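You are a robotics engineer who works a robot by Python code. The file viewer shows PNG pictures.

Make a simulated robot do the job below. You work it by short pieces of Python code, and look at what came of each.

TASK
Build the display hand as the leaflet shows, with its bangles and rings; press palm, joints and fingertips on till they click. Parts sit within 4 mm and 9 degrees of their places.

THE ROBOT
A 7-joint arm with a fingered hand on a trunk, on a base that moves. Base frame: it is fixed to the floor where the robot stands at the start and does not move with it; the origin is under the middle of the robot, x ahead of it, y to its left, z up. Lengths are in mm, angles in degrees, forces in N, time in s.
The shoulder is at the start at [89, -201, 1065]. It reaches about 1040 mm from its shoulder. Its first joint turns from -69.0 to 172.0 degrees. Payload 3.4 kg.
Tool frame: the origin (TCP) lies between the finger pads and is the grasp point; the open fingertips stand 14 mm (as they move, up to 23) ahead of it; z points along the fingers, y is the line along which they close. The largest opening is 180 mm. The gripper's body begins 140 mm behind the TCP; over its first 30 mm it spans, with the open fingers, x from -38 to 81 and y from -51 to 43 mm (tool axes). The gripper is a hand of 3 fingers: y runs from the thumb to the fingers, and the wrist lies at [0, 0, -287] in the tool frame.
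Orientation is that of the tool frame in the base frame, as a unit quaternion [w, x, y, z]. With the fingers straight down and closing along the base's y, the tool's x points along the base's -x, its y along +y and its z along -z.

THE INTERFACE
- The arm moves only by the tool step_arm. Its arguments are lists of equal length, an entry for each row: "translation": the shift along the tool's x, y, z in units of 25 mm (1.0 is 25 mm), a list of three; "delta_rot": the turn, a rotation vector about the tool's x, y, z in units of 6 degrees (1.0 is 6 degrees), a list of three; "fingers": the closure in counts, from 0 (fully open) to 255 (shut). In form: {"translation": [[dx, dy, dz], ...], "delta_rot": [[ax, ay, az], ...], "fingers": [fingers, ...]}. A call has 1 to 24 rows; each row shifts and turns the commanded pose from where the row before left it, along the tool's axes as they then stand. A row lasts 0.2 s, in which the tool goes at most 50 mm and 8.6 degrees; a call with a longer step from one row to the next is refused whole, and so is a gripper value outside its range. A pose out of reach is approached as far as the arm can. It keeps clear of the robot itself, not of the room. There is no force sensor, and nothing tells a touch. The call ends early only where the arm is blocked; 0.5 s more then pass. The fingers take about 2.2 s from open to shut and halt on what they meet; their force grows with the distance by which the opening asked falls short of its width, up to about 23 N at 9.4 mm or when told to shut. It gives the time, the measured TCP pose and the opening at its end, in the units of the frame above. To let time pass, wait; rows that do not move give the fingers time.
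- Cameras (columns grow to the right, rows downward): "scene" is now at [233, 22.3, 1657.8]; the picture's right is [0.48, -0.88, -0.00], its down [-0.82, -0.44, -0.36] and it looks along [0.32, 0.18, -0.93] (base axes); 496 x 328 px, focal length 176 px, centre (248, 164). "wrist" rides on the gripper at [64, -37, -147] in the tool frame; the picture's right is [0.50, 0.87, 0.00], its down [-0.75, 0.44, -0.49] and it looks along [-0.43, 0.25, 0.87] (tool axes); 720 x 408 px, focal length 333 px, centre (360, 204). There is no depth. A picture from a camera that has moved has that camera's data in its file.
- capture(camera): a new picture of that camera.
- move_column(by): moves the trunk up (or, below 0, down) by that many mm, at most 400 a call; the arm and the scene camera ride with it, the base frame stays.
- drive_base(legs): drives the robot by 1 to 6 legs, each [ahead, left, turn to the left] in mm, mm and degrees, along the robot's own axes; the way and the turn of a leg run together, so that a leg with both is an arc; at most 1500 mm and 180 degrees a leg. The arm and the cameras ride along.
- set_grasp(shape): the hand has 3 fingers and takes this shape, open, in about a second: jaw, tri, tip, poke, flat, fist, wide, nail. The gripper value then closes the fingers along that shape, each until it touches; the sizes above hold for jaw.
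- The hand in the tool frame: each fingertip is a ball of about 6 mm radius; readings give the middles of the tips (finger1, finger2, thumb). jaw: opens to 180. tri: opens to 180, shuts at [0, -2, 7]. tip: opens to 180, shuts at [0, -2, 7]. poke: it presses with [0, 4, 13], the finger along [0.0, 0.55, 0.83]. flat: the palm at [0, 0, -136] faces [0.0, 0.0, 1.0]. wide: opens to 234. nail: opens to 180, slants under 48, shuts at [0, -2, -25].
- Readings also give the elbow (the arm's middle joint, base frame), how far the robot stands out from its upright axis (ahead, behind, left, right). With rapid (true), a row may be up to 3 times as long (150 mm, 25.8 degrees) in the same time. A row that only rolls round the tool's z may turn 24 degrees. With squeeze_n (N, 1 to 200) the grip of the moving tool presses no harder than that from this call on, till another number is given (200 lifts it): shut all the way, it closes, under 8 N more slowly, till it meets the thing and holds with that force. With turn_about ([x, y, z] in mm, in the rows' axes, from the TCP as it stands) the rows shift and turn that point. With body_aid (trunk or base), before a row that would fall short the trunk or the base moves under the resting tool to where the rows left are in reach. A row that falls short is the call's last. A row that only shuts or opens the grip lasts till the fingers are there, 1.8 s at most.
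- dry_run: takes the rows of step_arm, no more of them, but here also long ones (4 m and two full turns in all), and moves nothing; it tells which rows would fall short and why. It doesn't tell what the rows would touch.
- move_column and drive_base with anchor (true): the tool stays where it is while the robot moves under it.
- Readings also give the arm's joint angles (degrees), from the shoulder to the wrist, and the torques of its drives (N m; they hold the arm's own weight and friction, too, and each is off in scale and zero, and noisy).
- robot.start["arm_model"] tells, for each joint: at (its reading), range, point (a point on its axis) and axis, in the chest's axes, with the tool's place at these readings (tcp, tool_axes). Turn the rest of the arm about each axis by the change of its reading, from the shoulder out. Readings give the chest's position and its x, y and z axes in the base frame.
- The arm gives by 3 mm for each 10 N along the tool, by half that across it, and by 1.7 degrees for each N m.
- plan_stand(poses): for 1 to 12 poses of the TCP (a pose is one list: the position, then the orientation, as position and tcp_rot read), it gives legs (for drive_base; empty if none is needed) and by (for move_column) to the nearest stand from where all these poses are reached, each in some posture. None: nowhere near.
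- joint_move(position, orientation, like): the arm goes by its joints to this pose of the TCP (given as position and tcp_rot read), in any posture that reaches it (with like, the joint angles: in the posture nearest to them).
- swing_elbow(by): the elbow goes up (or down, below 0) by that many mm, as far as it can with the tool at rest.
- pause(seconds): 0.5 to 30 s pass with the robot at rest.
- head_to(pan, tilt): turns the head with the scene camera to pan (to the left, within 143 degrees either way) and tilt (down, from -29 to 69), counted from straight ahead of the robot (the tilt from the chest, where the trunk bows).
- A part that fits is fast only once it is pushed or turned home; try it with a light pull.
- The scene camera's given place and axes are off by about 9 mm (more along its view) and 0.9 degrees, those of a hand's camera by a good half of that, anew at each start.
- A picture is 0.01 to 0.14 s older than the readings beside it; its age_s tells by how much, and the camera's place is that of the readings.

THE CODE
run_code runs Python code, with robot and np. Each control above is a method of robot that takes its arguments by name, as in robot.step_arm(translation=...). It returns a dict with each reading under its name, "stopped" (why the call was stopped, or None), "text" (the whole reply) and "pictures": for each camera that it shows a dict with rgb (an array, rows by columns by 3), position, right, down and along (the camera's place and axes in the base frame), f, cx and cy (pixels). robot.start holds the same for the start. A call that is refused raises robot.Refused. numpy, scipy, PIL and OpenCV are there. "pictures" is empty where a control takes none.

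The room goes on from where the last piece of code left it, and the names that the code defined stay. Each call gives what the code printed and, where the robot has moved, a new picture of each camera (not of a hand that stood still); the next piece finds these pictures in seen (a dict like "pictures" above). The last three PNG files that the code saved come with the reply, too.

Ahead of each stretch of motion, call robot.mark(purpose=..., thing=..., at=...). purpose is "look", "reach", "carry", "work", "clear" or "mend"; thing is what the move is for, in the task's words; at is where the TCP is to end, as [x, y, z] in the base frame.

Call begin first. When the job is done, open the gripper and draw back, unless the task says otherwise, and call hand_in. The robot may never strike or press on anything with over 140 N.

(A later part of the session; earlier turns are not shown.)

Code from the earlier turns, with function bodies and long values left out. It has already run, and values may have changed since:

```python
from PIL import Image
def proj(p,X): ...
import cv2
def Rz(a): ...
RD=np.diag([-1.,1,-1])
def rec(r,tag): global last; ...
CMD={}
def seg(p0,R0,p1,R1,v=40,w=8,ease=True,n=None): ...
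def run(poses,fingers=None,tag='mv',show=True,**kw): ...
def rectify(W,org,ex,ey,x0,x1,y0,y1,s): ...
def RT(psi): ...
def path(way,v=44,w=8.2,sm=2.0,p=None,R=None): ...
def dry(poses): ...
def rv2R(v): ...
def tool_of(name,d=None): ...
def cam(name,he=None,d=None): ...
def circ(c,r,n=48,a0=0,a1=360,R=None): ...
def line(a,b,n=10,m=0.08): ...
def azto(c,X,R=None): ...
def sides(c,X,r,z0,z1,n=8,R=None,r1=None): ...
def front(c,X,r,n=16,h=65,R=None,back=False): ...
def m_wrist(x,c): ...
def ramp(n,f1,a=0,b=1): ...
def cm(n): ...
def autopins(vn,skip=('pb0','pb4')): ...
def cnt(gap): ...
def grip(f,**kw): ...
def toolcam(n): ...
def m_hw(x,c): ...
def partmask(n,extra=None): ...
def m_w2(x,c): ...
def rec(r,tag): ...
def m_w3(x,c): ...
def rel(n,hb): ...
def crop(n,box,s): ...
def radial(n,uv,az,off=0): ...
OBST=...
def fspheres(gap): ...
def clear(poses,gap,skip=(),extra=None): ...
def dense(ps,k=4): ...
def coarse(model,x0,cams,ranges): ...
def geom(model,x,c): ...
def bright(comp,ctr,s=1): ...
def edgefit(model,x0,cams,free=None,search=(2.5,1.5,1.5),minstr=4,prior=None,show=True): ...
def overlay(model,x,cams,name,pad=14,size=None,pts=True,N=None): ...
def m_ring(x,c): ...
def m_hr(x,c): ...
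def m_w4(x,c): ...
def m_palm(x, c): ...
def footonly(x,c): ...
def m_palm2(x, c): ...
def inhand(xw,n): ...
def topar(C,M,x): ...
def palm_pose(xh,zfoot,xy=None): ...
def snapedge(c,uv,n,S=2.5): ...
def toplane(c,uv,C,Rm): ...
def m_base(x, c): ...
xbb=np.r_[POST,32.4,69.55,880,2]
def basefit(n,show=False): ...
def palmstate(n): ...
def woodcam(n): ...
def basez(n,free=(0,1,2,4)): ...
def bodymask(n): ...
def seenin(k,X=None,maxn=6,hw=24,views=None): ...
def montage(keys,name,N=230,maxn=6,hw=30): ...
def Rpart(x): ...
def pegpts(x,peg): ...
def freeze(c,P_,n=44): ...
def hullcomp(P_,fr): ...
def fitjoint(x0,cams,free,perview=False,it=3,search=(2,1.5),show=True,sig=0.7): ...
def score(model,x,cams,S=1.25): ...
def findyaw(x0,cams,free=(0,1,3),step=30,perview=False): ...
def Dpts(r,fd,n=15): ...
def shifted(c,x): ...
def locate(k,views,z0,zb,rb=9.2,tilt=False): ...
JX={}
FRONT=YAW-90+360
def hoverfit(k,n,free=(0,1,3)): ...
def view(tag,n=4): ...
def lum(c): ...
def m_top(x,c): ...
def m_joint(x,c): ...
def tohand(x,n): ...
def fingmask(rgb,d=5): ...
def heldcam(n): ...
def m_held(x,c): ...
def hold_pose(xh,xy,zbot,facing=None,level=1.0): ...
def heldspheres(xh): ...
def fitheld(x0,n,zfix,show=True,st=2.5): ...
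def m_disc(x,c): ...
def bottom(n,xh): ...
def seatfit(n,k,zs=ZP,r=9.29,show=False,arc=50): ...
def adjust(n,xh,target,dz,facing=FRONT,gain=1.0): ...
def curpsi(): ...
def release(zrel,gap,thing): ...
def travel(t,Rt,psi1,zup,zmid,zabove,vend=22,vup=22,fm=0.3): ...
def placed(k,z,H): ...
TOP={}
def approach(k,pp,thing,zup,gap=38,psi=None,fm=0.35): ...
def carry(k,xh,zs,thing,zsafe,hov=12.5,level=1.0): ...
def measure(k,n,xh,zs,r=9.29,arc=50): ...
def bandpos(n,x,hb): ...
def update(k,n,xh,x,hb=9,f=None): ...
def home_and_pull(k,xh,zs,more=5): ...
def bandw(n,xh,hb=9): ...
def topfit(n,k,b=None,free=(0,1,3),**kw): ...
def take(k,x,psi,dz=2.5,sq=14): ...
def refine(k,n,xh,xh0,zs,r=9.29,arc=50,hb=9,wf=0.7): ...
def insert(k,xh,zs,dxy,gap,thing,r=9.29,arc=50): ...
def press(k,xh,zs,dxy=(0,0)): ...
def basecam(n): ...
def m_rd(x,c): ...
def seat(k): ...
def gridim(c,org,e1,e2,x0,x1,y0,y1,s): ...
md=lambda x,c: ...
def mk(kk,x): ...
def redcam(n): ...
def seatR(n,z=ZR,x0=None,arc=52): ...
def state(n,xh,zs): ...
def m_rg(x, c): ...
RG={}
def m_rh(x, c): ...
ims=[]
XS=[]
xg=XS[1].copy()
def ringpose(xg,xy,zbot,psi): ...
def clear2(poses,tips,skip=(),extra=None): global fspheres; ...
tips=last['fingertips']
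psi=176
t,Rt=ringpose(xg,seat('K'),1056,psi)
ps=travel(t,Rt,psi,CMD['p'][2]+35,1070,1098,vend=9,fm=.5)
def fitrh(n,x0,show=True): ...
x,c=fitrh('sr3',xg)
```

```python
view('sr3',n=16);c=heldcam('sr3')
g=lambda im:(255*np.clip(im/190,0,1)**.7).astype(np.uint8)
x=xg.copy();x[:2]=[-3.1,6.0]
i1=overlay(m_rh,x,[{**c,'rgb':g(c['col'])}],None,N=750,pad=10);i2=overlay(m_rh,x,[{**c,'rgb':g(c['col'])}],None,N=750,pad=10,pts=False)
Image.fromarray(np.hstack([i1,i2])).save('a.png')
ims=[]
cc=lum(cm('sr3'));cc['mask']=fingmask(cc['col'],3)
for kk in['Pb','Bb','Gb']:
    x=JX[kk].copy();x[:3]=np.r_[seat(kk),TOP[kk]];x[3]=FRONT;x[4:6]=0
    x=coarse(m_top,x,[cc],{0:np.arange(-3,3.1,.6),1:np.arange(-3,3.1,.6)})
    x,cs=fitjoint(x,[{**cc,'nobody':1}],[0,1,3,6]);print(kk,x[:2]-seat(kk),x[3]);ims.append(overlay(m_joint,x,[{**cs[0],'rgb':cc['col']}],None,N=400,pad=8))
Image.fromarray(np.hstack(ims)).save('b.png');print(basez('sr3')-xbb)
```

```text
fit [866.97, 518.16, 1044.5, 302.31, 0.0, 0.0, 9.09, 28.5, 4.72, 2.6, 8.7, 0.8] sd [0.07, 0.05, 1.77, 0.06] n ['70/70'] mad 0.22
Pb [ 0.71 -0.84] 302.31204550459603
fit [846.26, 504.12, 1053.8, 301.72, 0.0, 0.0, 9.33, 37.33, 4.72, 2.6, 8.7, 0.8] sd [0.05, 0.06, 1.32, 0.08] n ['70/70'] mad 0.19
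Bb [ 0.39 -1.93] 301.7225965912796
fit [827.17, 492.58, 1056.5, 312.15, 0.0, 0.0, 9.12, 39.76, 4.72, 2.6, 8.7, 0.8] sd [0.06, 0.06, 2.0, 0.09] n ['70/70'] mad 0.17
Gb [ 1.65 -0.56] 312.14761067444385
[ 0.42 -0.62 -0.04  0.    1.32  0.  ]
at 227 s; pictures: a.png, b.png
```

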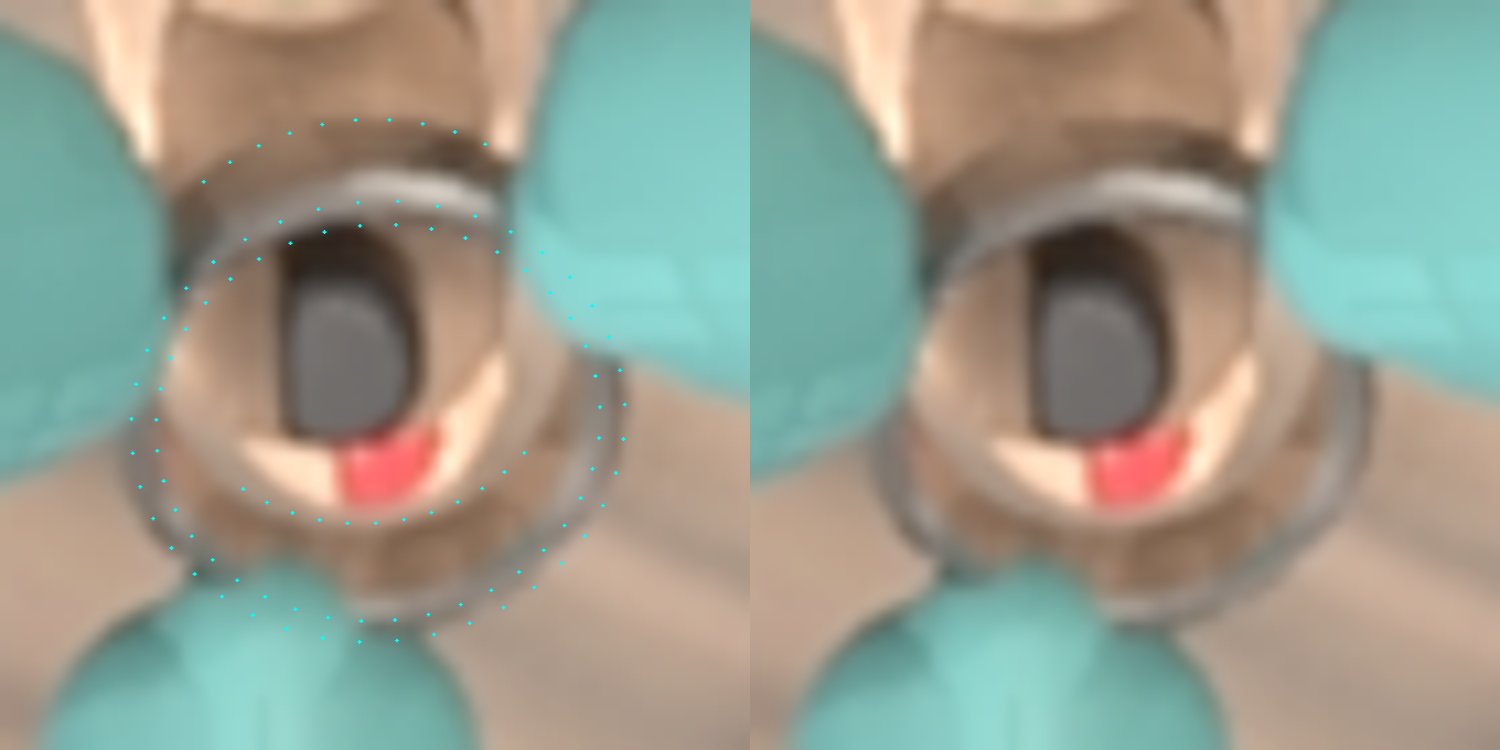

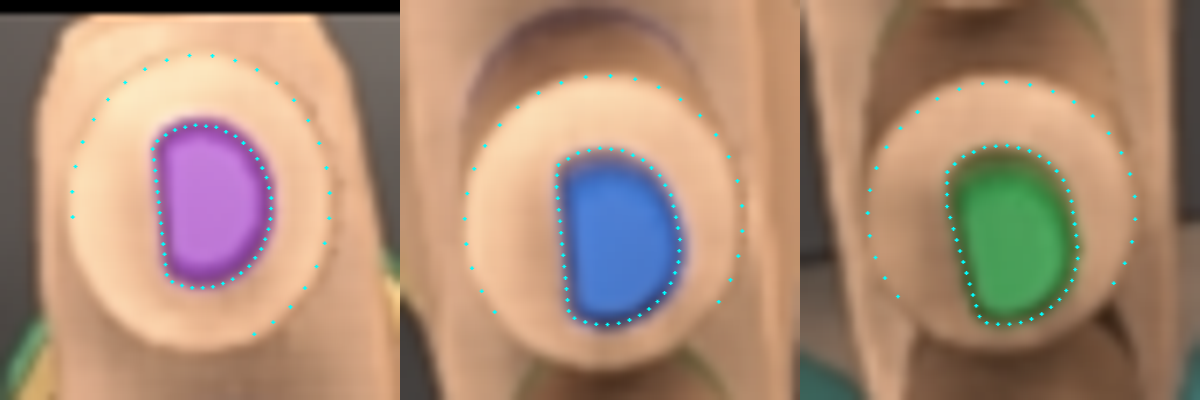

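```python
def flatang(n,C,z,f0,half=2.9,off=2.6,show=False,chan=None):
    """direction of the peg's flat, from a line fit in the plane z"""
    c=cam(n);f=f0
    for it in range(3):
        ex_=Rz(f)@[1,0,0];ey_=Rz(f)@[0,1,0];s=20
        xs,ys=np.meshgrid(np.arange(-6,1,1/s),np.arange(-half,half+.01,.2));X=np.r_[C[:2],z]+xs[...,None]*ex_+ys[...,None]*ey_
        uv=proj(c,X.reshape(-1,3)).reshape(xs.shape+(2,)).astype(np.float32)-.5
        im=cv2.remap(c['rgb'].astype(np.float32),uv[...,0],uv[...,1],cv2.INTER_LANCZOS4)@np.float32(chan or[.299,.587,.114])
        G=-np.gradient(cv2.GaussianBlur(im,(9,1),3),axis=1);e=[]
        for row in G:
            j=row[10:-10].argmax()+10;w=np.clip(row[j-9:j+10]-row[j]*.6,0,None);e.append((xs[0,j-9:j+10]*w).sum()/w.sum())
        a,b=np.polyfit(ys[:,0],e,1);f-=np.degrees(np.arctan(a))
    return round(f,1),round(b,2),round(float(np.std(np.array(e)-a*ys[:,0]-b)),3)
C={'Pb':(866.97,518.16),'Bb':(846.26,504.12),'Gb':(827.17,492.58)}
for kk in C:print(kk,[flatang('sr3',np.array(C[kk]),TOP[kk]+8,305,h) for h in(2.2,2.6,3.0)],flatang('sr3',np.array(C[kk]),TOP[kk]+8,305,2.6,chan=[1,0,0]))
ims=[rectify(cam('sr3'),np.r_[C[kk],TOP[kk]+8],Rz(FRONT)@[1,0,0],Rz(FRONT)@[0,1,0],-8,8,-8,8,30) for kk in C]
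for im in ims:
    for u in(120,150):cv2.line(im,(u,0),(u,480),(255,255,0),1)
Image.fromarray(np.hstack(ims)).save('a.png')
for n in['Gb2','Gb3','Gb3b','Gb4','Gb5','Gb6','Gb7']:
    x=tohand(JX['Gb'],'Gb2');x[:2]=[1,2.7];x[4:6]=0;x[3]=126;x,_=fitheld(x,n,x[2],show=False);print(n,np.round(x[:6],1),bottom(n,x)[1].round(1))
```

```text
Pb [(np.float64(300.6), np.float64(-2.72), 0.017), (np.float64(300.8), np.float64(-2.72), 0.018), (np.float64(301.0), np.float64(-2.71), 0.023)] (np.float64(300.8), np.float64(-2.73), 0.018)
Bb [(np.float64(300.4), np.float64(-2.59), 0.012), (np.float64(300.4), np.float64(-2.59), 0.017), (np.float64(300.5), np.float64(-2.6), 0.023)] (np.float64(300.5), np.float64(-2.55), 0.014)
Gb [(np.float64(306.8), np.float64(-2.94), 0.029), (np.float64(307.4), np.float64(-2.92), 0.04), (np.float64(307.7), np.float64(-2.92), 0.047)] (np.float64(307.2), np.float64(-2.86), 0.034)
Gb2 [  1.    2.7   1.6 126.5  -3.1   0.2] 183.5
Gb3 [  1.4   3.7   1.6 122.5   0.6  -0.4] 299.3
Gb3b [  1.3   3.2   1.6 121.2   0.3  -0.9] 301.2
Gb4 [  1.    3.2   1.6 122.9   0.2  -0.4] 307.4
Gb5 [  1.3   3.5   1.6 120.2  -3.   -0.6] 304.7
Gb6 [  1.9   4.2   1.6 124.   -0.9   1.1] 308.4
Gb7 [  1.    3.4   1.6 123.   -2.    1. ] 307.5
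at 227 s; pictures: a.png
```

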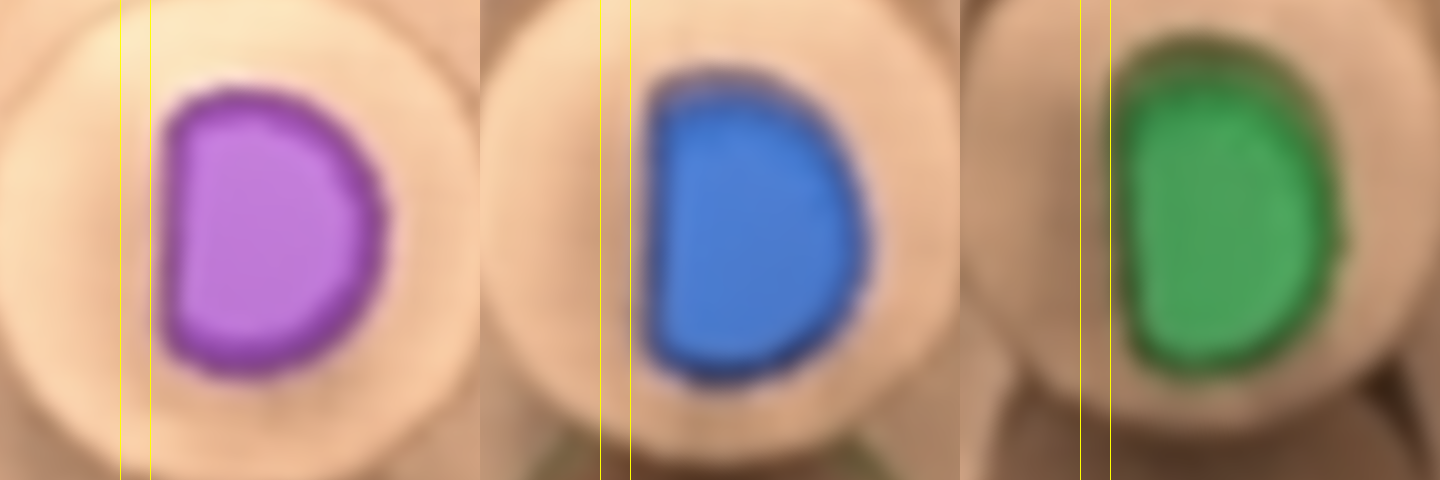

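```python
FACE={'Pb':300.8,'Bb':300.4,'Gb':307.3}
c=heldcam('sr3');x=xg.copy();x[:2]=[-3.1,6.0]-0.75*np.array([.866,.5]);x[3:5]=[1,-4]
x=edgefit(m_rh,x,[c],free=[0,1,3,4],search=(1,1),minstr=1.5);xg2=x
def ringbot(n,x):
    p,R=tool_of(n);Rh=rv2R([x[3],x[4],0]);M=R@RD;return p+M@(x[:3]-Rh@[0,0,x[5]]),np.degrees((M@Rh)[:2,2])
B,tl=ringbot('sr3',x);print(B,tl)
cc=lum(cm('sr3'));cc['mask']=fingmask(cc['col'],3)
def m_k(y,c):
    az,D=azto(c,y[:3]);P_=pegpts(y,y[8:12]);h=hullcomp(P_,c['fr']);uv=proj(c,h[0]);sel=uv[:,1]>175
    return [circ(y[:3],9.3,14,az+110,az+250),(h[0][sel0],h[1][sel0])]
y=JX['Kb'].copy();y[:3]=np.r_[seat('K')+[0,-.5],TOP['Kb']];y[3]=300;y[4:6]=0
cc['fr']=freeze(cc,pegpts(y,y[8:12]));h=hullcomp(pegpts(y,y[8:12]),cc['fr']);sel0=proj(cc,h[0])[:,1]>174
y=coarse(m_k,y,[cc],{0:np.arange(-2,2.1,.4),1:np.arange(-2,2.1,.4)});y=edgefit(m_k,y,[cc],free=[0,1,3],search=(1.25,1),minstr=2)
print(y[:2]-seat('K'),'offset',y[:3]-B)
i1=overlay(m_rh,x,[{**c,'rgb':g(c['col'])}],None,N=750,pad=10);i2=overlay(m_k,y,[{**cc,'rgb':g(cc['col'])}],None,N=750,size=34)
Image.fromarray(np.hstack([i1,i2])).save('a.png');print(flatang('sr3',y,TOP['Kb']+8,300,2.4))
```

```text
fit [-4.08, 5.85, -4.9, -1.85, -5.71, 9.5] sd [0.12, 0.13, 0.79, 0.73] n ['45/102'] mad 0.19
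[ 805.47  477.54 1056.47] [ 5.33 -2.15]
fit [804.64, 479.09, 1051.5, 299.61, 0.0, 0.0, 9.45, 34.41, 4.72, 2.6, 8.7, 0.8] sd [0.11, 0.09, 2.75] n ['35/41'] mad 0.22
[-0.5  -1.11] offset [-0.83  1.55 -4.97]
(np.float64(298.0), np.float64(-2.75), 0.016)
at 227 s; pictures: a.png
```

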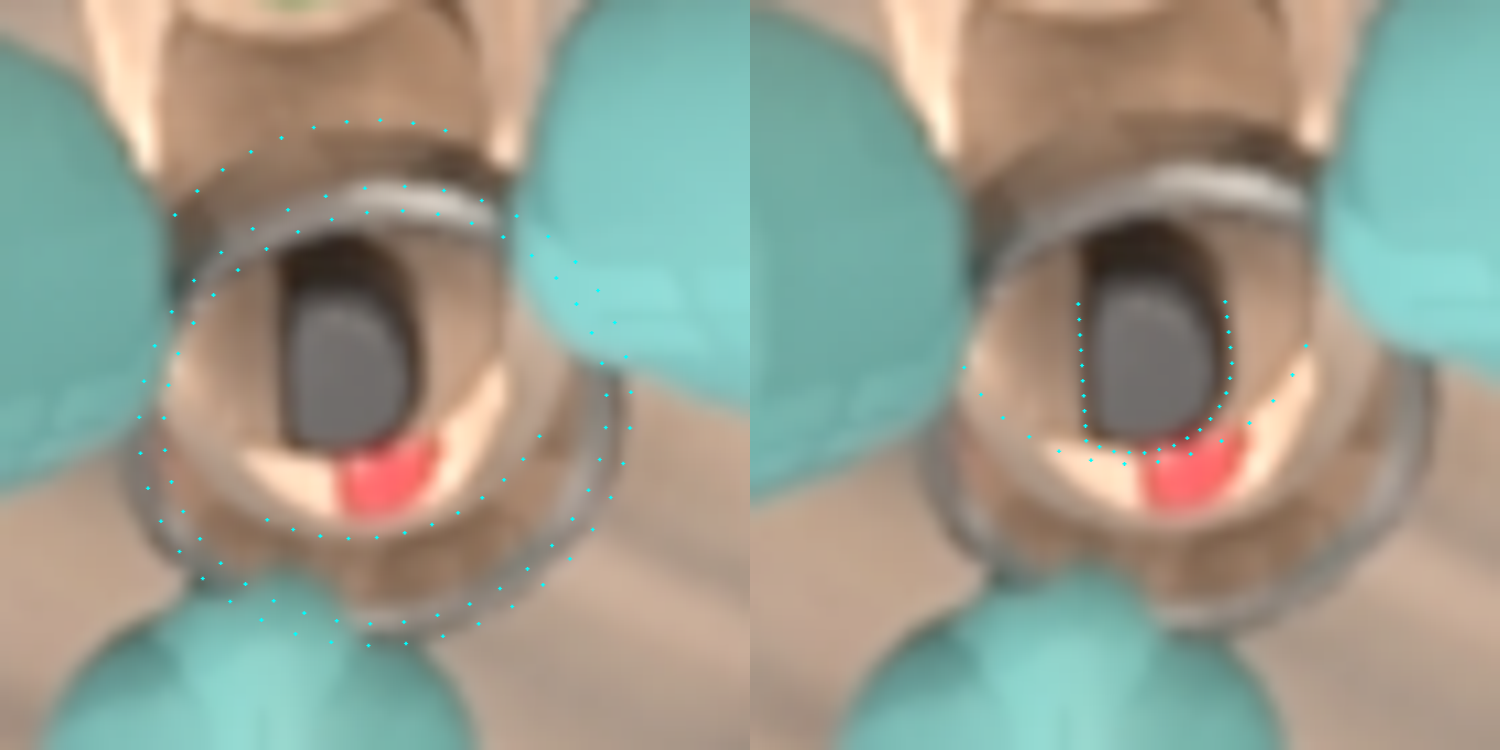

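```python
p=CMD['p'].copy();Rt=CMD['R'];r=run(seg(p,Rt,p+[-.7,1.3,-3],Rt,n=2));view('sr4',n=16)
c=heldcam('sr4');xg=np.array([-3.45,5.4,-4.9,0,-1.5,9.5]);x=edgefit(m_rh,xg,[c],free=[0,1],search=(1,1),minstr=1.5)
B,tl=ringbot('sr4',x);print(B,tl)
cc=lum(cm('sr4'));cc['mask']=fingmask(cc['col'],3);cc['fr']=freeze(cc,pegpts(y,y[8:12]));h=hullcomp(pegpts(y,y[8:12]),cc['fr']);sel0=proj(cc,h[0])[:,1]>176
y=coarse(m_k,y,[cc],{0:np.arange(-2,2.1,.4),1:np.arange(-2,2.1,.4)});y=edgefit(m_k,y,[cc],free=[0,1],search=(1.25,1),minstr=2)
print(y[:2]-seat('K'),'offset',y[:3]-B)
i1=overlay(m_rh,x,[{**c,'rgb':g(c['col'])}],None,N=750,pad=10);i2=overlay(m_k,y,[{**cc,'rgb':g(cc['col'])}],None,N=750,size=34)
Image.fromarray(np.hstack([i1,i2])).save('a.png')
```

```text
t 227.4 pos [801.9, 485.0, 1067.1] err [-0.35 -1.77 -0.3 ] ang [-0.12 -0.23 -0.13] gap 18.1 q [75.2, 62.6, -58.2, 68.2, -104.2, 103.8, -37.2] chest [62.2, 405.4, 1319.1]
fit [-3.02, 5.16, -4.9, 0.0, -1.5, 9.5] sd [0.11, 0.12] n ['40/102'] mad 0.27
[ 804.01  479.46 1053.18] [1.29 0.01]
fit [804.8, 479.71, 1051.5, 299.61, 0.0, 0.0, 9.45, 34.41, 4.72, 2.6, 8.7, 0.8] sd [0.1, 0.08] n ['40/43'] mad 0.23
[-0.34 -0.49] offset [ 0.79  0.25 -1.68]
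at 227 s; pictures: scene, wrist, a.png
```

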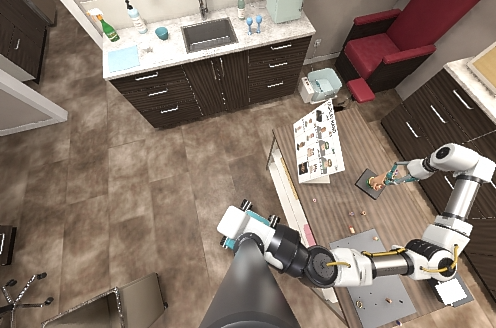

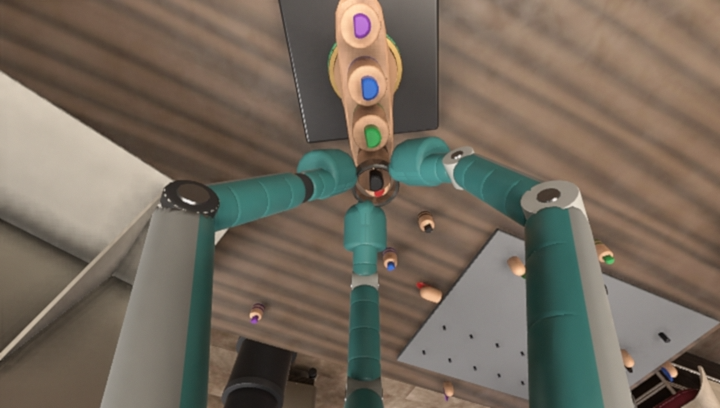

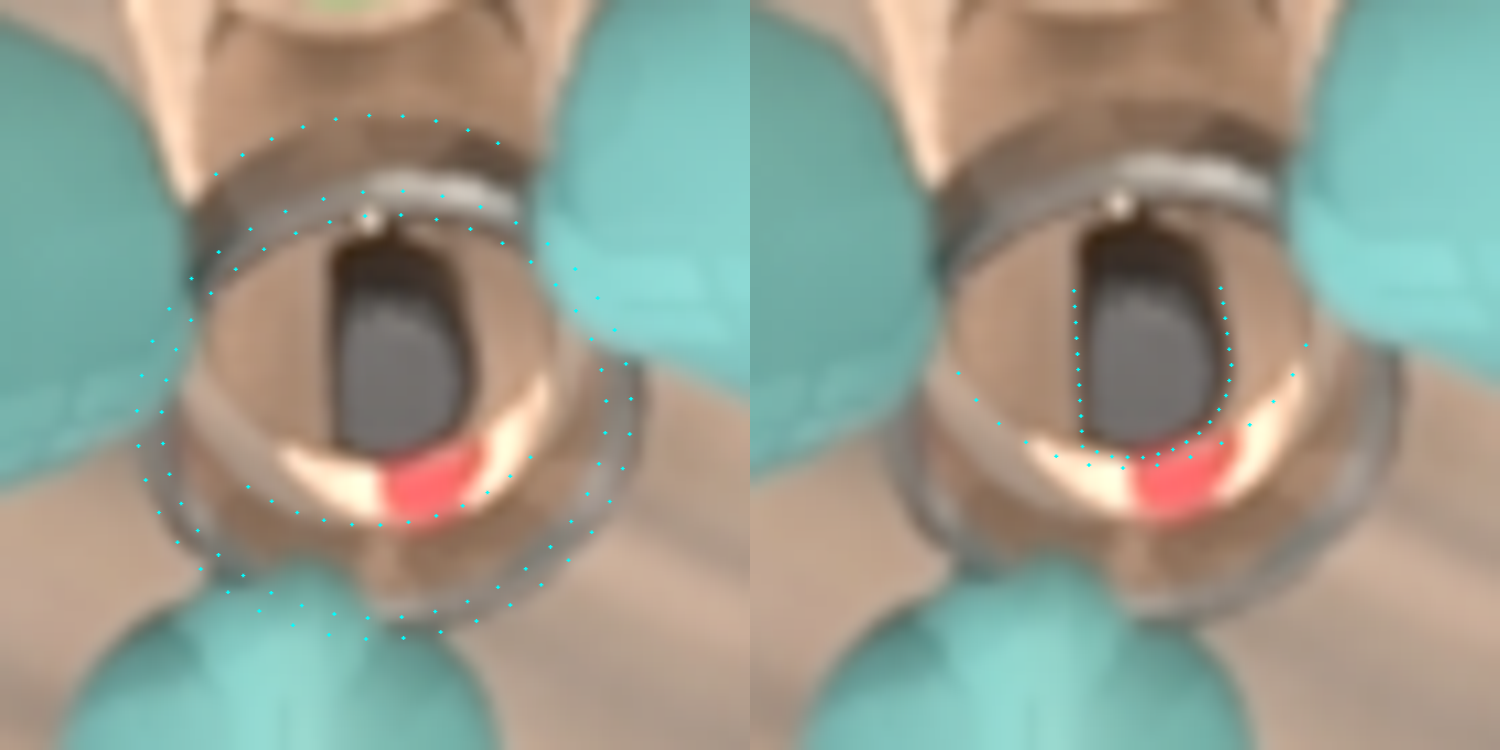

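```python
p=CMD['p'].copy();q=p+[.9,.3,0];r=run([(q-[0,0,d],Rt) for d in(.5,2,4,6,8)]);view('sr5',n=12);print(last['fingertips'],last['joint torques'])
Image.fromarray(np.hstack([g(crop(n,(335,140,415,220),9)) for n in['sr4','sr5']])).save('a.png')
```

```text
t 228.9 pos [803.0, 483.7, 1059.4] err [-0.15 -3.37  0.  ] ang [-0.12 -0.23 -0.13] gap 17.3 q [74.5, 62.6, -58.3, 67.8, -104.2, 102.9, -37.5] chest [62.1, 405.4, 1319.1]
[[18.1, 12.6, 7.2], [-12.6, 8.6, 6.4], [0.9, -11.1, 7.2]] [17.94, 7.71, 10.0, 1.03, 0.75, -0.06, 0.07]
at 229 s; pictures: scene, wrist, a.png
```

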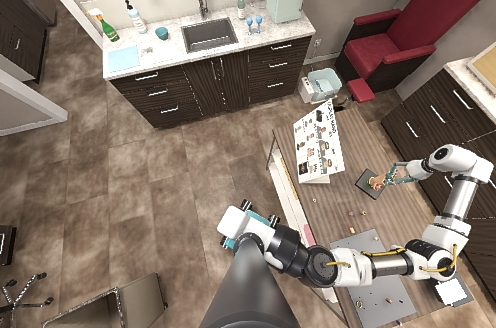

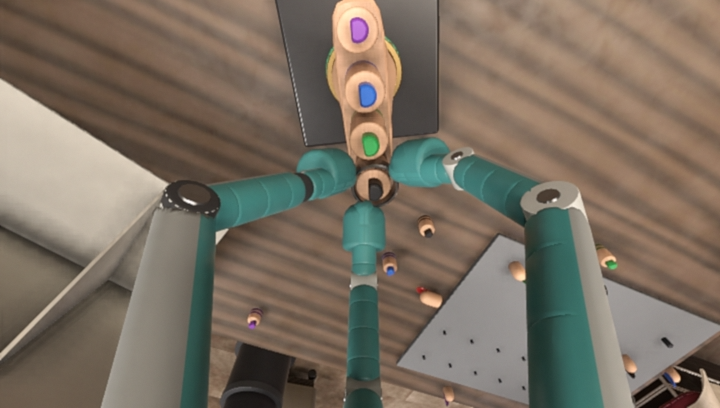

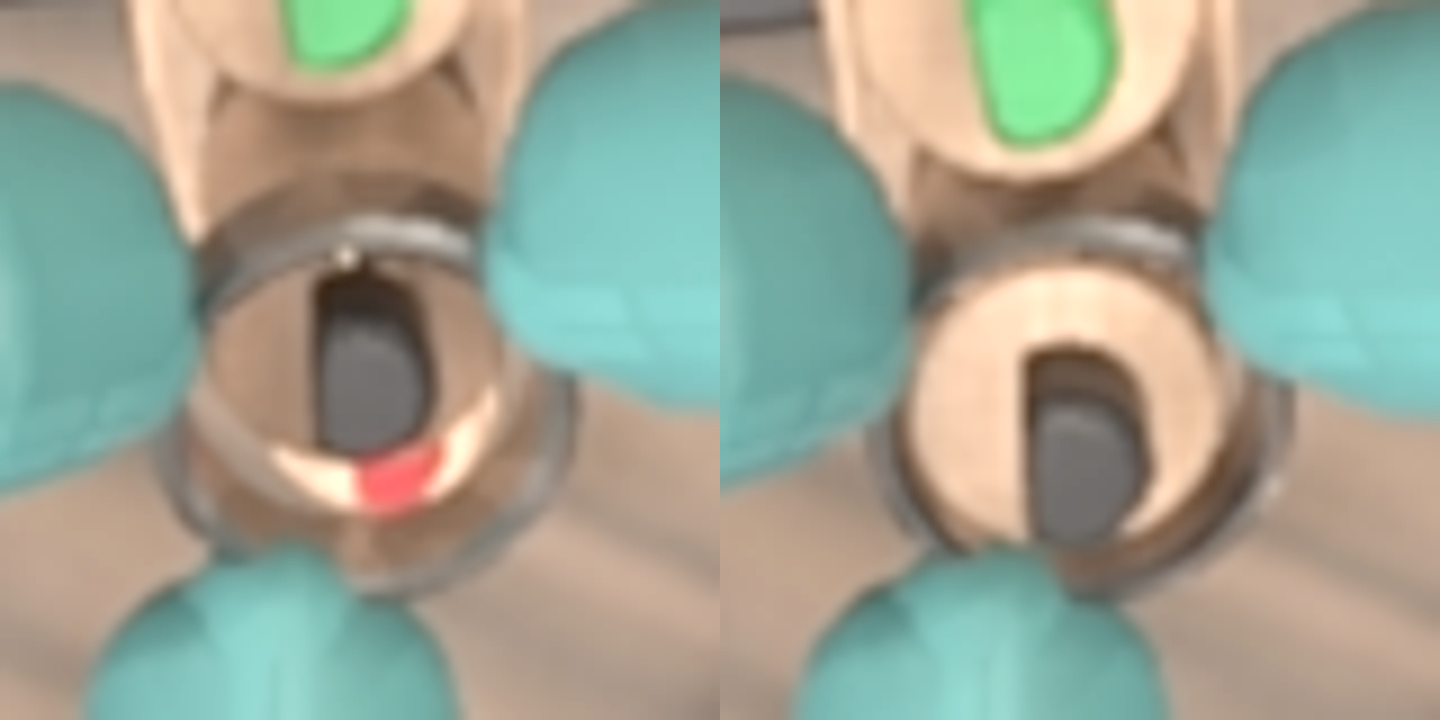

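```python
p=CMD['p'].copy();r=run(path([(p+[.1,.6,-20],Rt)],v=4));view('sr6',n=8);print(last['fingertips'],last['joint torques'],basez('sr6')-xbb)
Image.fromarray(np.hstack([g(crop(n,(325,130,425,230),7)) for n in['sr5','sr6']])).save('a.png')
```

```text
t 230.5 pos [803.5, 487.0, 1040.2] err [ 0.25 -0.67  0.8 ] ang [-0.12 -0.23 -0.13] gap 17.8 q [72.5, 62.7, -58.6, 68.0, -104.1, 100.7, -37.3] chest [62.1, 405.3, 1319.1]
[[17.8, 10.8, 7.7], [-11.9, 8.5, 7.5], [0.9, -11.1, 7.2]] [18.02, 8.19, 10.21, 1.6, 0.89, -0.26, 0.14] [-42.8  -27.21  -0.15   0.     0.82   0.  ]
at 231 s; pictures: scene, wrist, a.png
```

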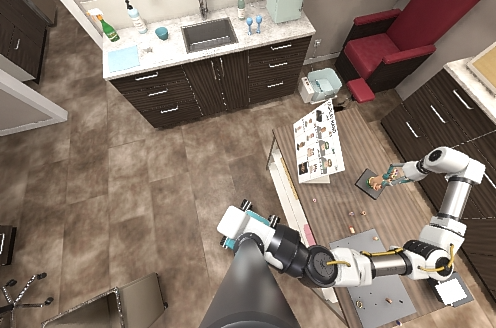

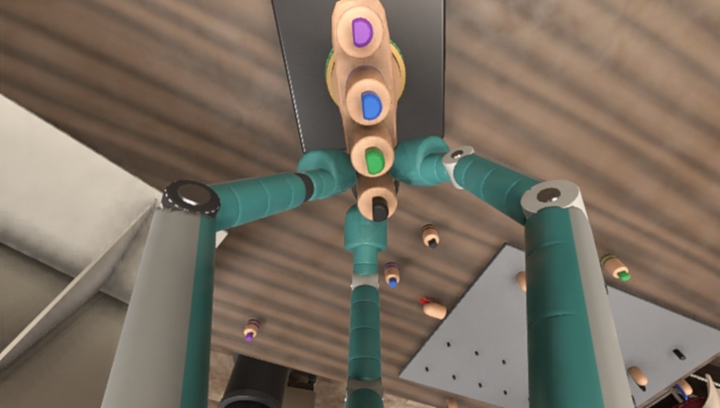

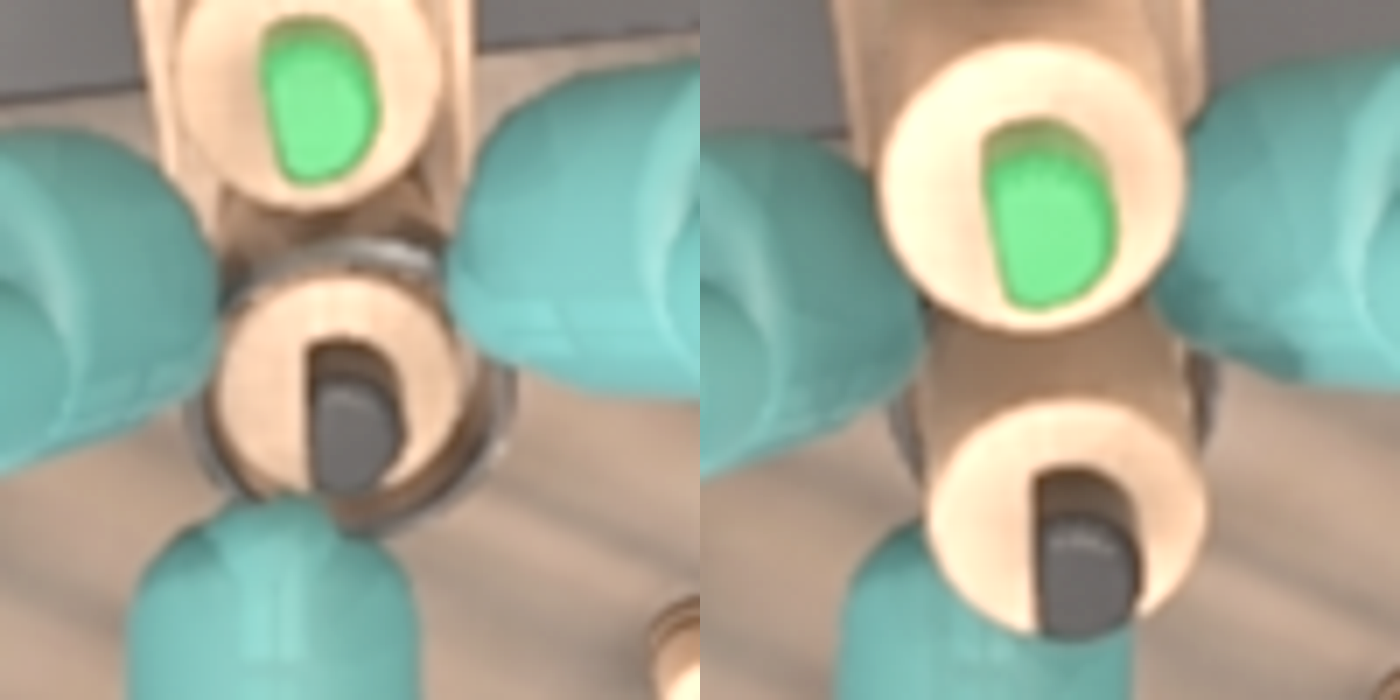

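```python
p=CMD['p'].copy();r=run(path([(p+[0,0,-9.3],Rt)],v=4));view('sr7',n=8);print(last['fingertips'],last['joint torques'])
X=RG['gold'];del OBST['silver']
for psi in(90,120,150,210):
    t=np.r_[X[:2],905.];ps=travel(t,RT(psi),psi,1092,1085,945,fm=.25)
    print(psi,len(ps),dry(ps+[(t-[0,0,24],RT(psi))]),clear(dense(ps)[12:],36),clear([(t-[0,0,22],RT(psi))],36))
print([ (j['range']) for j in robot.start['arm_model']['joints']] if 'joints' in robot.start['arm_model'] else robot.start['arm_model'])
```

```text
t 231.8 pos [802.2, 486.9, 1031.1] err [-1.05 -0.77  1.  ] ang [-0.12 -0.23 -0.13] gap 17.6 q [71.7, 62.7, -58.8, 68.0, -104.1, 99.8, -37.3] chest [62.1, 405.4, 1319.1]
[[17.8, 10.8, 7.7], [-11.9, 8.5, 7.5], [0.9, -11.1, 7.2]] [17.73, 7.87, 9.98, 1.3, 0.87, -0.14, 0.14]
90 22 every row is in reach [((11.3, 0), 'Kb'), ((11.5, 0), 'Gb'), ((18.4, 75), 'gold')] [((7.5, 0), 'gold'), ((15.7, 0), 'pins'), ((81.3, 0), 'Kt')]
120 22 every row is in reach [((11.3, 0), 'Kb'), ((11.4, 0), 'Gb'), ((18.4, 75), 'gold')] [((2.7, 0), 'pins'), ((7.5, 0), 'gold'), ((95.2, 0), 'Kt')]
150 22 every row is in reach [((11.3, 0), 'Kb'), ((11.4, 0), 'Gb'), ((16.0, 75), 'pins')] [((-6.0, 0), 'pins'), ((7.5, 0), 'gold'), ((106.5, 0), 'Kt')]
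210 22 every row is in reach [((11.3, 0), 'Gb'), ((11.3, 0), 'Kb'), ((18.4, 75), 'gold')] [((7.5, 0), 'gold'), ((15.7, 0), 'pins'), ((81.3, 0), 'Kt')]
{'at': [7.56, 147.02, 33.59, 102.3, -30.66, 91.86, 124.81], 'range': [[-66.0, 170.0], [-23.0, 147.0], [-147.0, 147.0], [2.0, 144.0], [-164.0, 164.0], [-115.0, 115.0], [-172.0, 172.0]], 'point': [[16.4, -121.9, 0.5], [16.4, -196.8, 0.8], [3.3, -259.3, 97.0], [-2.1, -390.1, 334.6], [89.7, -339.1, 388.7], [244.2, -147.0, 433.1], [257.2, -147.4, 379.6]], 'axis': [[-0.0009, -1.0, 0.0038], [-0.9909, 0.0004, -0.1346], [-0.1134, -0.541, 0.8333], [-0.6086, 0.7008, 0.3721], [0.7914, 0.5695, 0.2219], [-0.5523, 0.8219, -0.1395], [0.236, -0.0064, -0.9717]], 'slides': [False, False, False, False, False, False, False], 'tcp': [312.0, -148.9, 154.0], 'tool_axes': [[-0.9718, 0.0015, -0.236], [0.003, 1.0, -0.0059], [0.236, -0.0064, -0.9717]]}
at 232 s; pictures: scene, wrist
```

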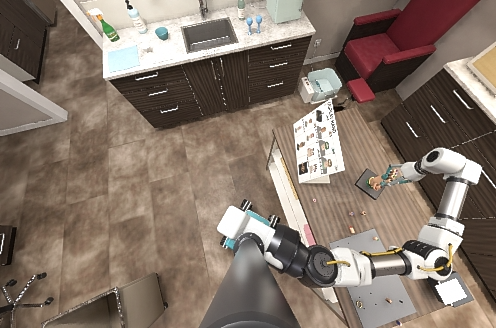

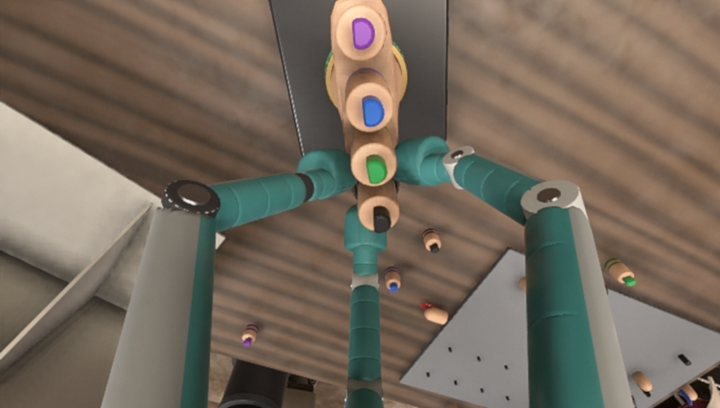

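```python
robot.mark(purpose='clear',thing='silver ring',at=[float(CMD['p'][0]),float(CMD['p'][1]),1092.])
r=run([(CMD['p'],CMD['R'])],[cnt(39)]);print(last['fingertips'])
psi=90;t=np.r_[X[:2],898.];ps=travel(t,RT(psi),psi,1094,1085,945,fm=.25,vup=16,vend=18)
cl=clear(dense(ps),39);print(cl);assert r['finger_gap']>34 and cl[0][0][0]>0
robot.mark(purpose='reach',thing='gold ring',at=[float(X[0]),float(X[1]),883.5])
r=run(ps);view('gr1',n=8)
c=lum(cm('gr1'));c['mask']=fingmask(c['col'],3)
x=coarse(m_rg,X,[c],{0:np.arange(-4,4.1,.7),1:np.arange(-4,4.1,.7)});x=edgefit(m_rg,x,[{**c,'bot':1}],free=[0,1,3,4,5]);overlay(m_rg,x,[{**c,'rgb':c['col'],'bot':1}],'a.png',N=600)
print(tool_of('gr1')[0]-CMD['p'])
```

```text
t 233.2 pos [802.2, 486.9, 1031.2] err [-1.05 -0.77  1.1 ] ang [-0.12 -0.23 -0.13] gap 39.0 q [71.7, 62.7, -58.7, 68.0, -104.1, 99.7, -37.3] chest [62.1, 405.4, 1319.1]
[[23.5, 13.7, 8.5], [-21.9, 12.4, 8.2], [-0.7, -26.0, 6.6]]
[((3.2, 0), 'palm'), ((3.2, 9), 'Gb'), ((6.3, 0), 'Kb')]
t 238.9 pos [490.1, -39.9, 898.8] err [ 1.07 -3.11  0.8 ] ang [-0.   -0.16  0.16] gap 39.1 q [61.5, 140.8, -114.3, 107.6, -76.6, 43.3, 2.8] chest [58.5, 401.9, 1317.6]
fit [488.45, -36.27, 877.14, 12.12, 10.77, 9.27] sd [0.05, 0.07, 0.05, 0.06, 0.36] n ['83/84'] mad 0.12
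[ 1.02 -2.74  1.01]
at 239 s; pictures: scene, wrist, a.png
```

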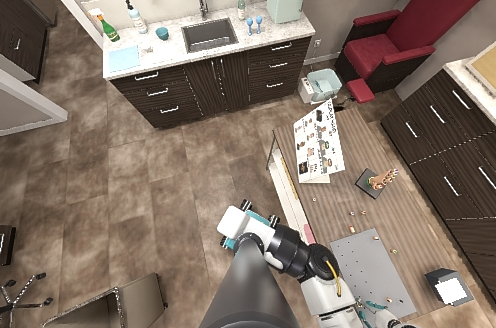

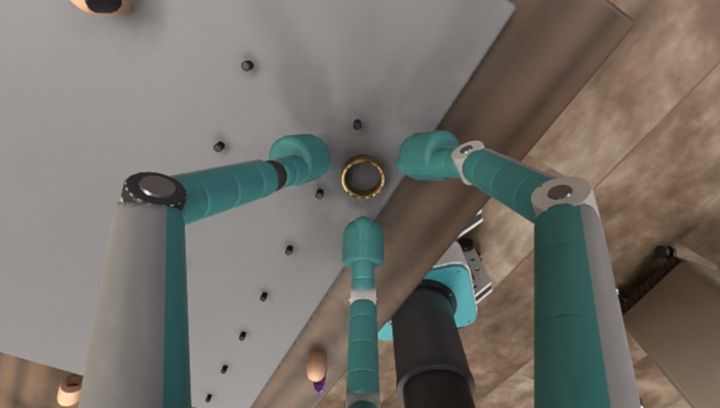

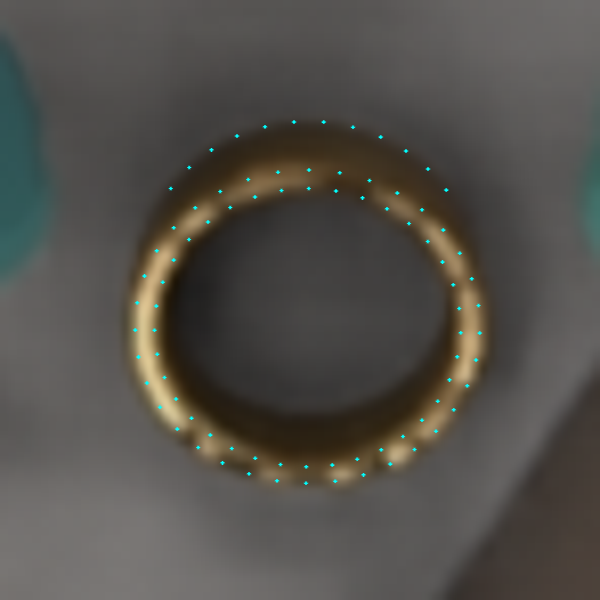

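```python
err=tool_of('gr1')[0]-CMD['p'];t=np.r_[np.array([488.7,-36.7])-0.8*err[:2],883.3]
r=run(path([(t,RT(psi))],v=7));view('gr2a',n=8)
x,c=fitrh('gr2a',np.array([0,0,878.3-tool_of('gr2a')[0][2],0,0,9.4]));overlay(m_rh,x,[{**c,'rgb':g(c['col'])}],'a.png',N=600,pad=20);print(tool_of('gr2a')[0],last['fingertips'])
```

```text
t 240.2 pos [488.9, -37.2, 883.3] err [ 1.01 -2.69  0.  ] ang [-0.   -0.16  0.16] gap 39.1 q [62.0, 139.3, -116.3, 107.3, -77.7, 41.5, 4.0] chest [58.5, 401.9, 1317.6]
fit [-0.37, -0.83, -4.91, 1.22, -1.2, 9.4] sd [0.05, 0.05, 0.6, 0.51] n ['91/102'] mad 0.16
[488.83 -36.65 883.21] [[23.4, 13.6, 7.0], [-21.9, 12.4, 8.2], [-0.7, -26.0, 6.6]]
at 240 s; pictures: scene, wrist, a.png
```

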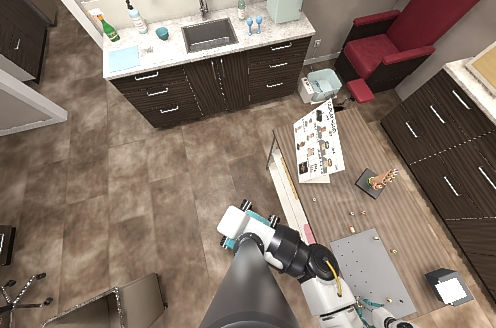

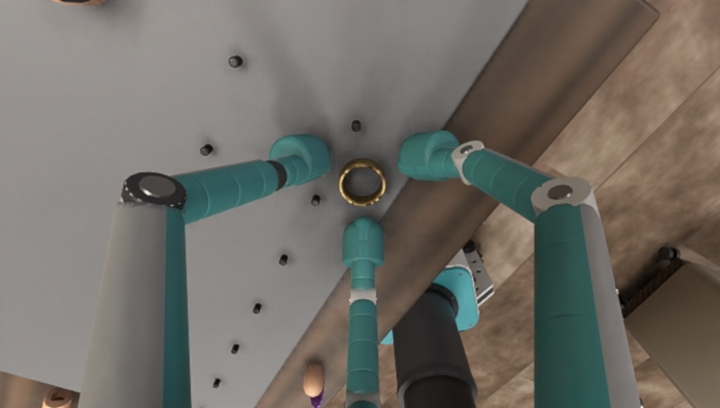

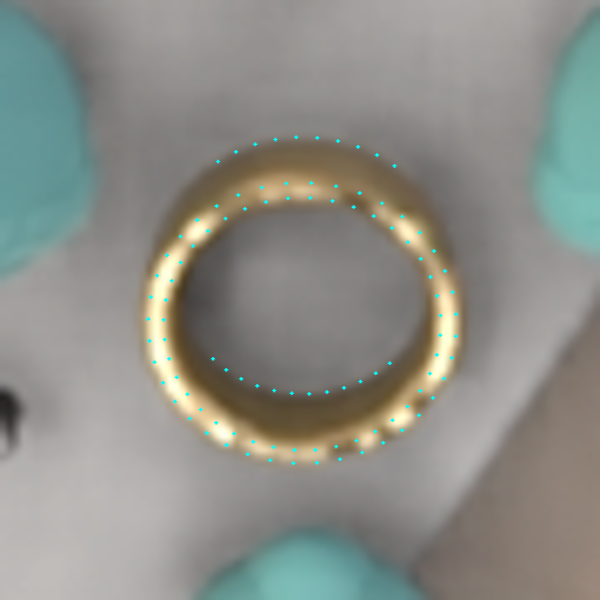

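```python
r=grip(255,squeeze_n=6.5);view('gr2',n=4)
robot.mark(purpose='carry',thing='gold ring',at=[float(seat('P')[0]),float(seat('P')[1]),1031.])
p=CMD['p'].copy();r=run([(p+[0,0,d],CMD['R']) for d in(1.5,4,8,14)],255);view('gr2b',n=8);print(last['fingertips'])
ims=[]
for n in['gr2','gr2b']:
    x,c=fitrh(n,np.array([0,0,-4.9,0,0,9.4]));ims.append(overlay(m_rh,x,[{**c,'rgb':g(c['col'])}],None,N=700,pad=12))
Image.fromarray(np.hstack(ims)).save('a.png')
```

```text
t 241.4 pos [488.8, -37.2, 883.2] err [ 0.91 -2.69 -0.1 ] ang [-0.   -0.16  0.16] gap 22.0 q [62.0, 139.3, -116.3, 107.3, -77.7, 41.5, 4.0] chest [58.6, 401.9, 1317.6]
tips [[14.9, 8.0, 6.9], [-13.8, 8.3, 6.8], [0.8, -16.5, 6.8]]
t 242.7 pos [488.6, -36.5, 897.3] err [ 0.71 -1.99  0.  ] ang [-0.   -0.16  0.16] gap 22.0 q [60.9, 140.5, -114.5, 108.2, -76.9, 42.5, 3.6] chest [58.4, 402.0, 1317.7]
[[14.9, 8.0, 6.9], [-13.8, 8.3, 6.8], [0.8, -16.5, 6.8]]
fit [-0.16, -0.07, -4.9, 0.77, -1.54, 9.4] sd [0.05, 0.06, 0.66, 0.53] n ['68/102'] mad 0.10
fit [-0.13, 0.03, -4.9, 0.53, -1.33, 9.4] sd [0.06, 0.06, 0.77, 0.59] n ['73/102'] mad 0.14
at 243 s; pictures: scene, wrist, a.png
```

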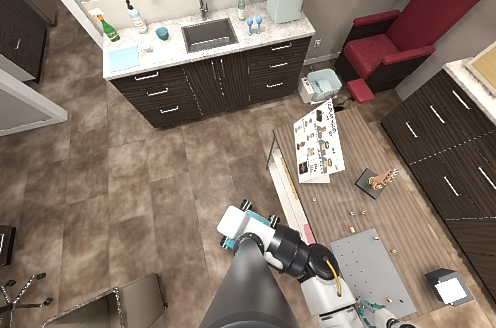

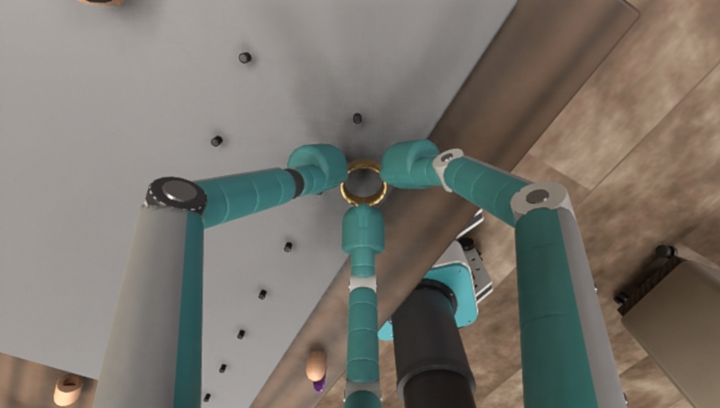

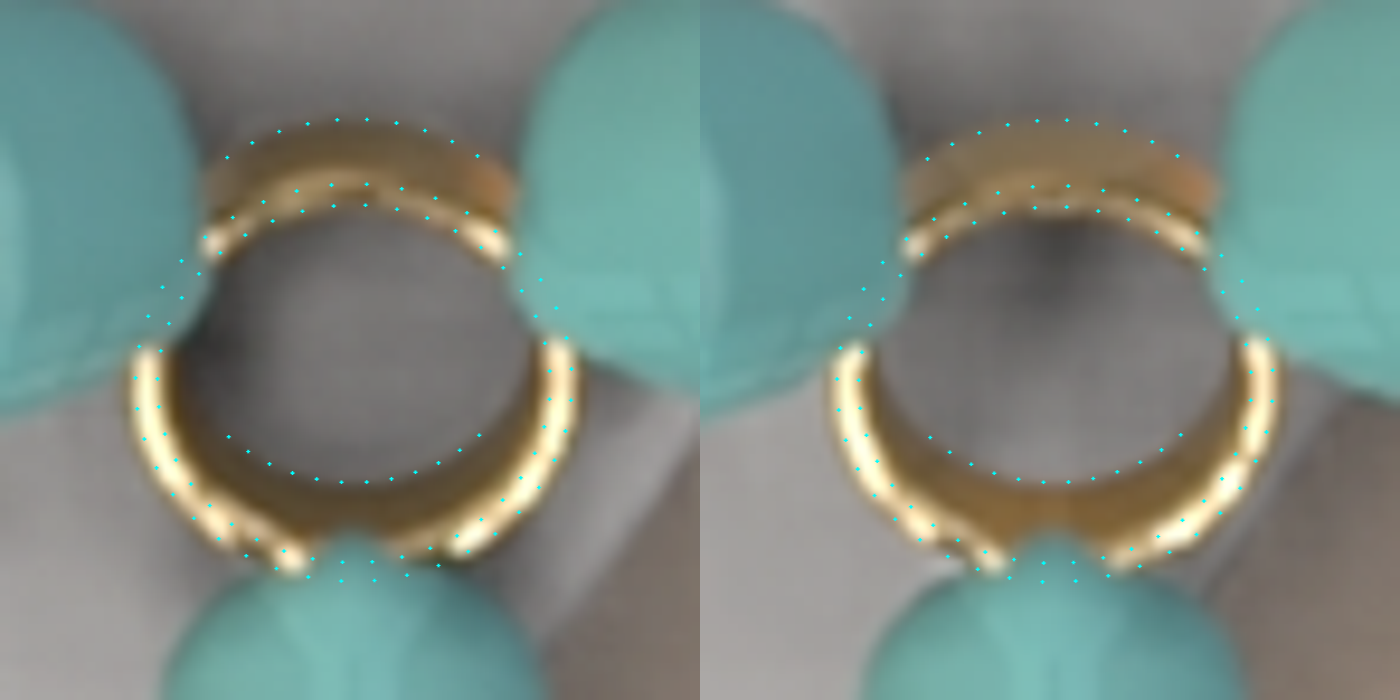

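```python
xg=x.copy();xg[3:5]=0;del OBST['gold'];tips=last['fingertips'];psi=122.4
t,Rt=ringpose(xg,seat('P')+[.3,.5],1048.3,psi)
ps=travel(t,Rt,psi,CMD['p'][2]+35,1080,1096,vend=10,fm=.6);cl=clear2(dense(ps)[2:],tips,skip=['Pb']);d=dry(ps+[(t-[0,0,33],Rt)]);print(len(ps),d,cl,clear2([(t-[0,0,h],Rt) for h in(10,20,32)],tips,skip=['Pb']))
assert d.startswith('every') and cl[0][0][0]>1
r=run(ps);view('gr3',n=12)
x,c=fitrh('gr3',xg);B,tl=ringbot('gr3',x);print(B,tl)
def fitunder(n,kk,vmin=174):
    global sel0
    cc=lum(cm(n));cc['mask']=fingmask(cc['col'],3);y=JX[kk].copy();y[:3]=np.r_[seat(kk),TOP[kk]];y[3]=FACE.get(kk,FRONT);y[4:6]=0
    cc['fr']=freeze(cc,pegpts(y,y[8:12]));h=hullcomp(pegpts(y,y[8:12]),cc['fr']);sel0=proj(cc,h[0])[:,1]>vmin
    y=coarse(m_k,y,[cc],{0:np.arange(-3,3.1,.4),1:np.arange(-3,3.1,.4)});y=edgefit(m_k,y,[cc],free=[0,1],search=(1.25,1),minstr=2);return y,cc
y,cc=fitunder('gr3','Pb');print(y[:2]-seat('P'),'offset',y[:3]-B,basez('gr3')-xbb)
i1=overlay(m_rh,x,[{**c,'rgb':g(c['col'])}],None,N=750,pad=10);i2=overlay(m_k,y,[{**cc,'rgb':g(cc['col'])}],None,N=750,size=34)
Image.fromarray(np.hstack([i1,i2])).save('a.png')
```

```text
23 every row is in reach [((7.3, 89), 'Bb'), ((14.7, 67), 'Gb'), ((19.5, 65), 'Kb')] [((2.5, 2), 'palm'), ((4.4, 0), 'Bb'), ((22.0, 0), 'Gb')]
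t 248.6 pos [866.7, 517.8, 1062.9] err [ 0.18 -1.82  0.3 ] ang [ 0.3  -0.17 -0.2 ] gap 21.4 q [75.3, 49.6, -44.9, 46.4, -121.3, 105.5, 3.0] chest [62.6, 405.7, 1321.2]
fit [-0.66, -0.24, -4.9, 0.53, -2.43, 9.4] sd [0.05, 0.06, 0.62, 0.49] n ['75/102'] mad 0.11
[ 867.09  517.42 1048.44] [ 1.58 -2.04]
fit [863.54, 520.23, 1044.5, 300.8, 0.0, 0.0, 9.45, 28.5, 4.72, 2.6, 8.7, 0.8] sd [0.16, 0.14] n ['25/47'] mad 0.37
[-2.72  1.23] offset [-3.54  2.81 -3.94] [ 0.16  0.17  0.03  0.   -0.07  0.  ]
at 249 s; pictures: scene, wrist, a.png
```

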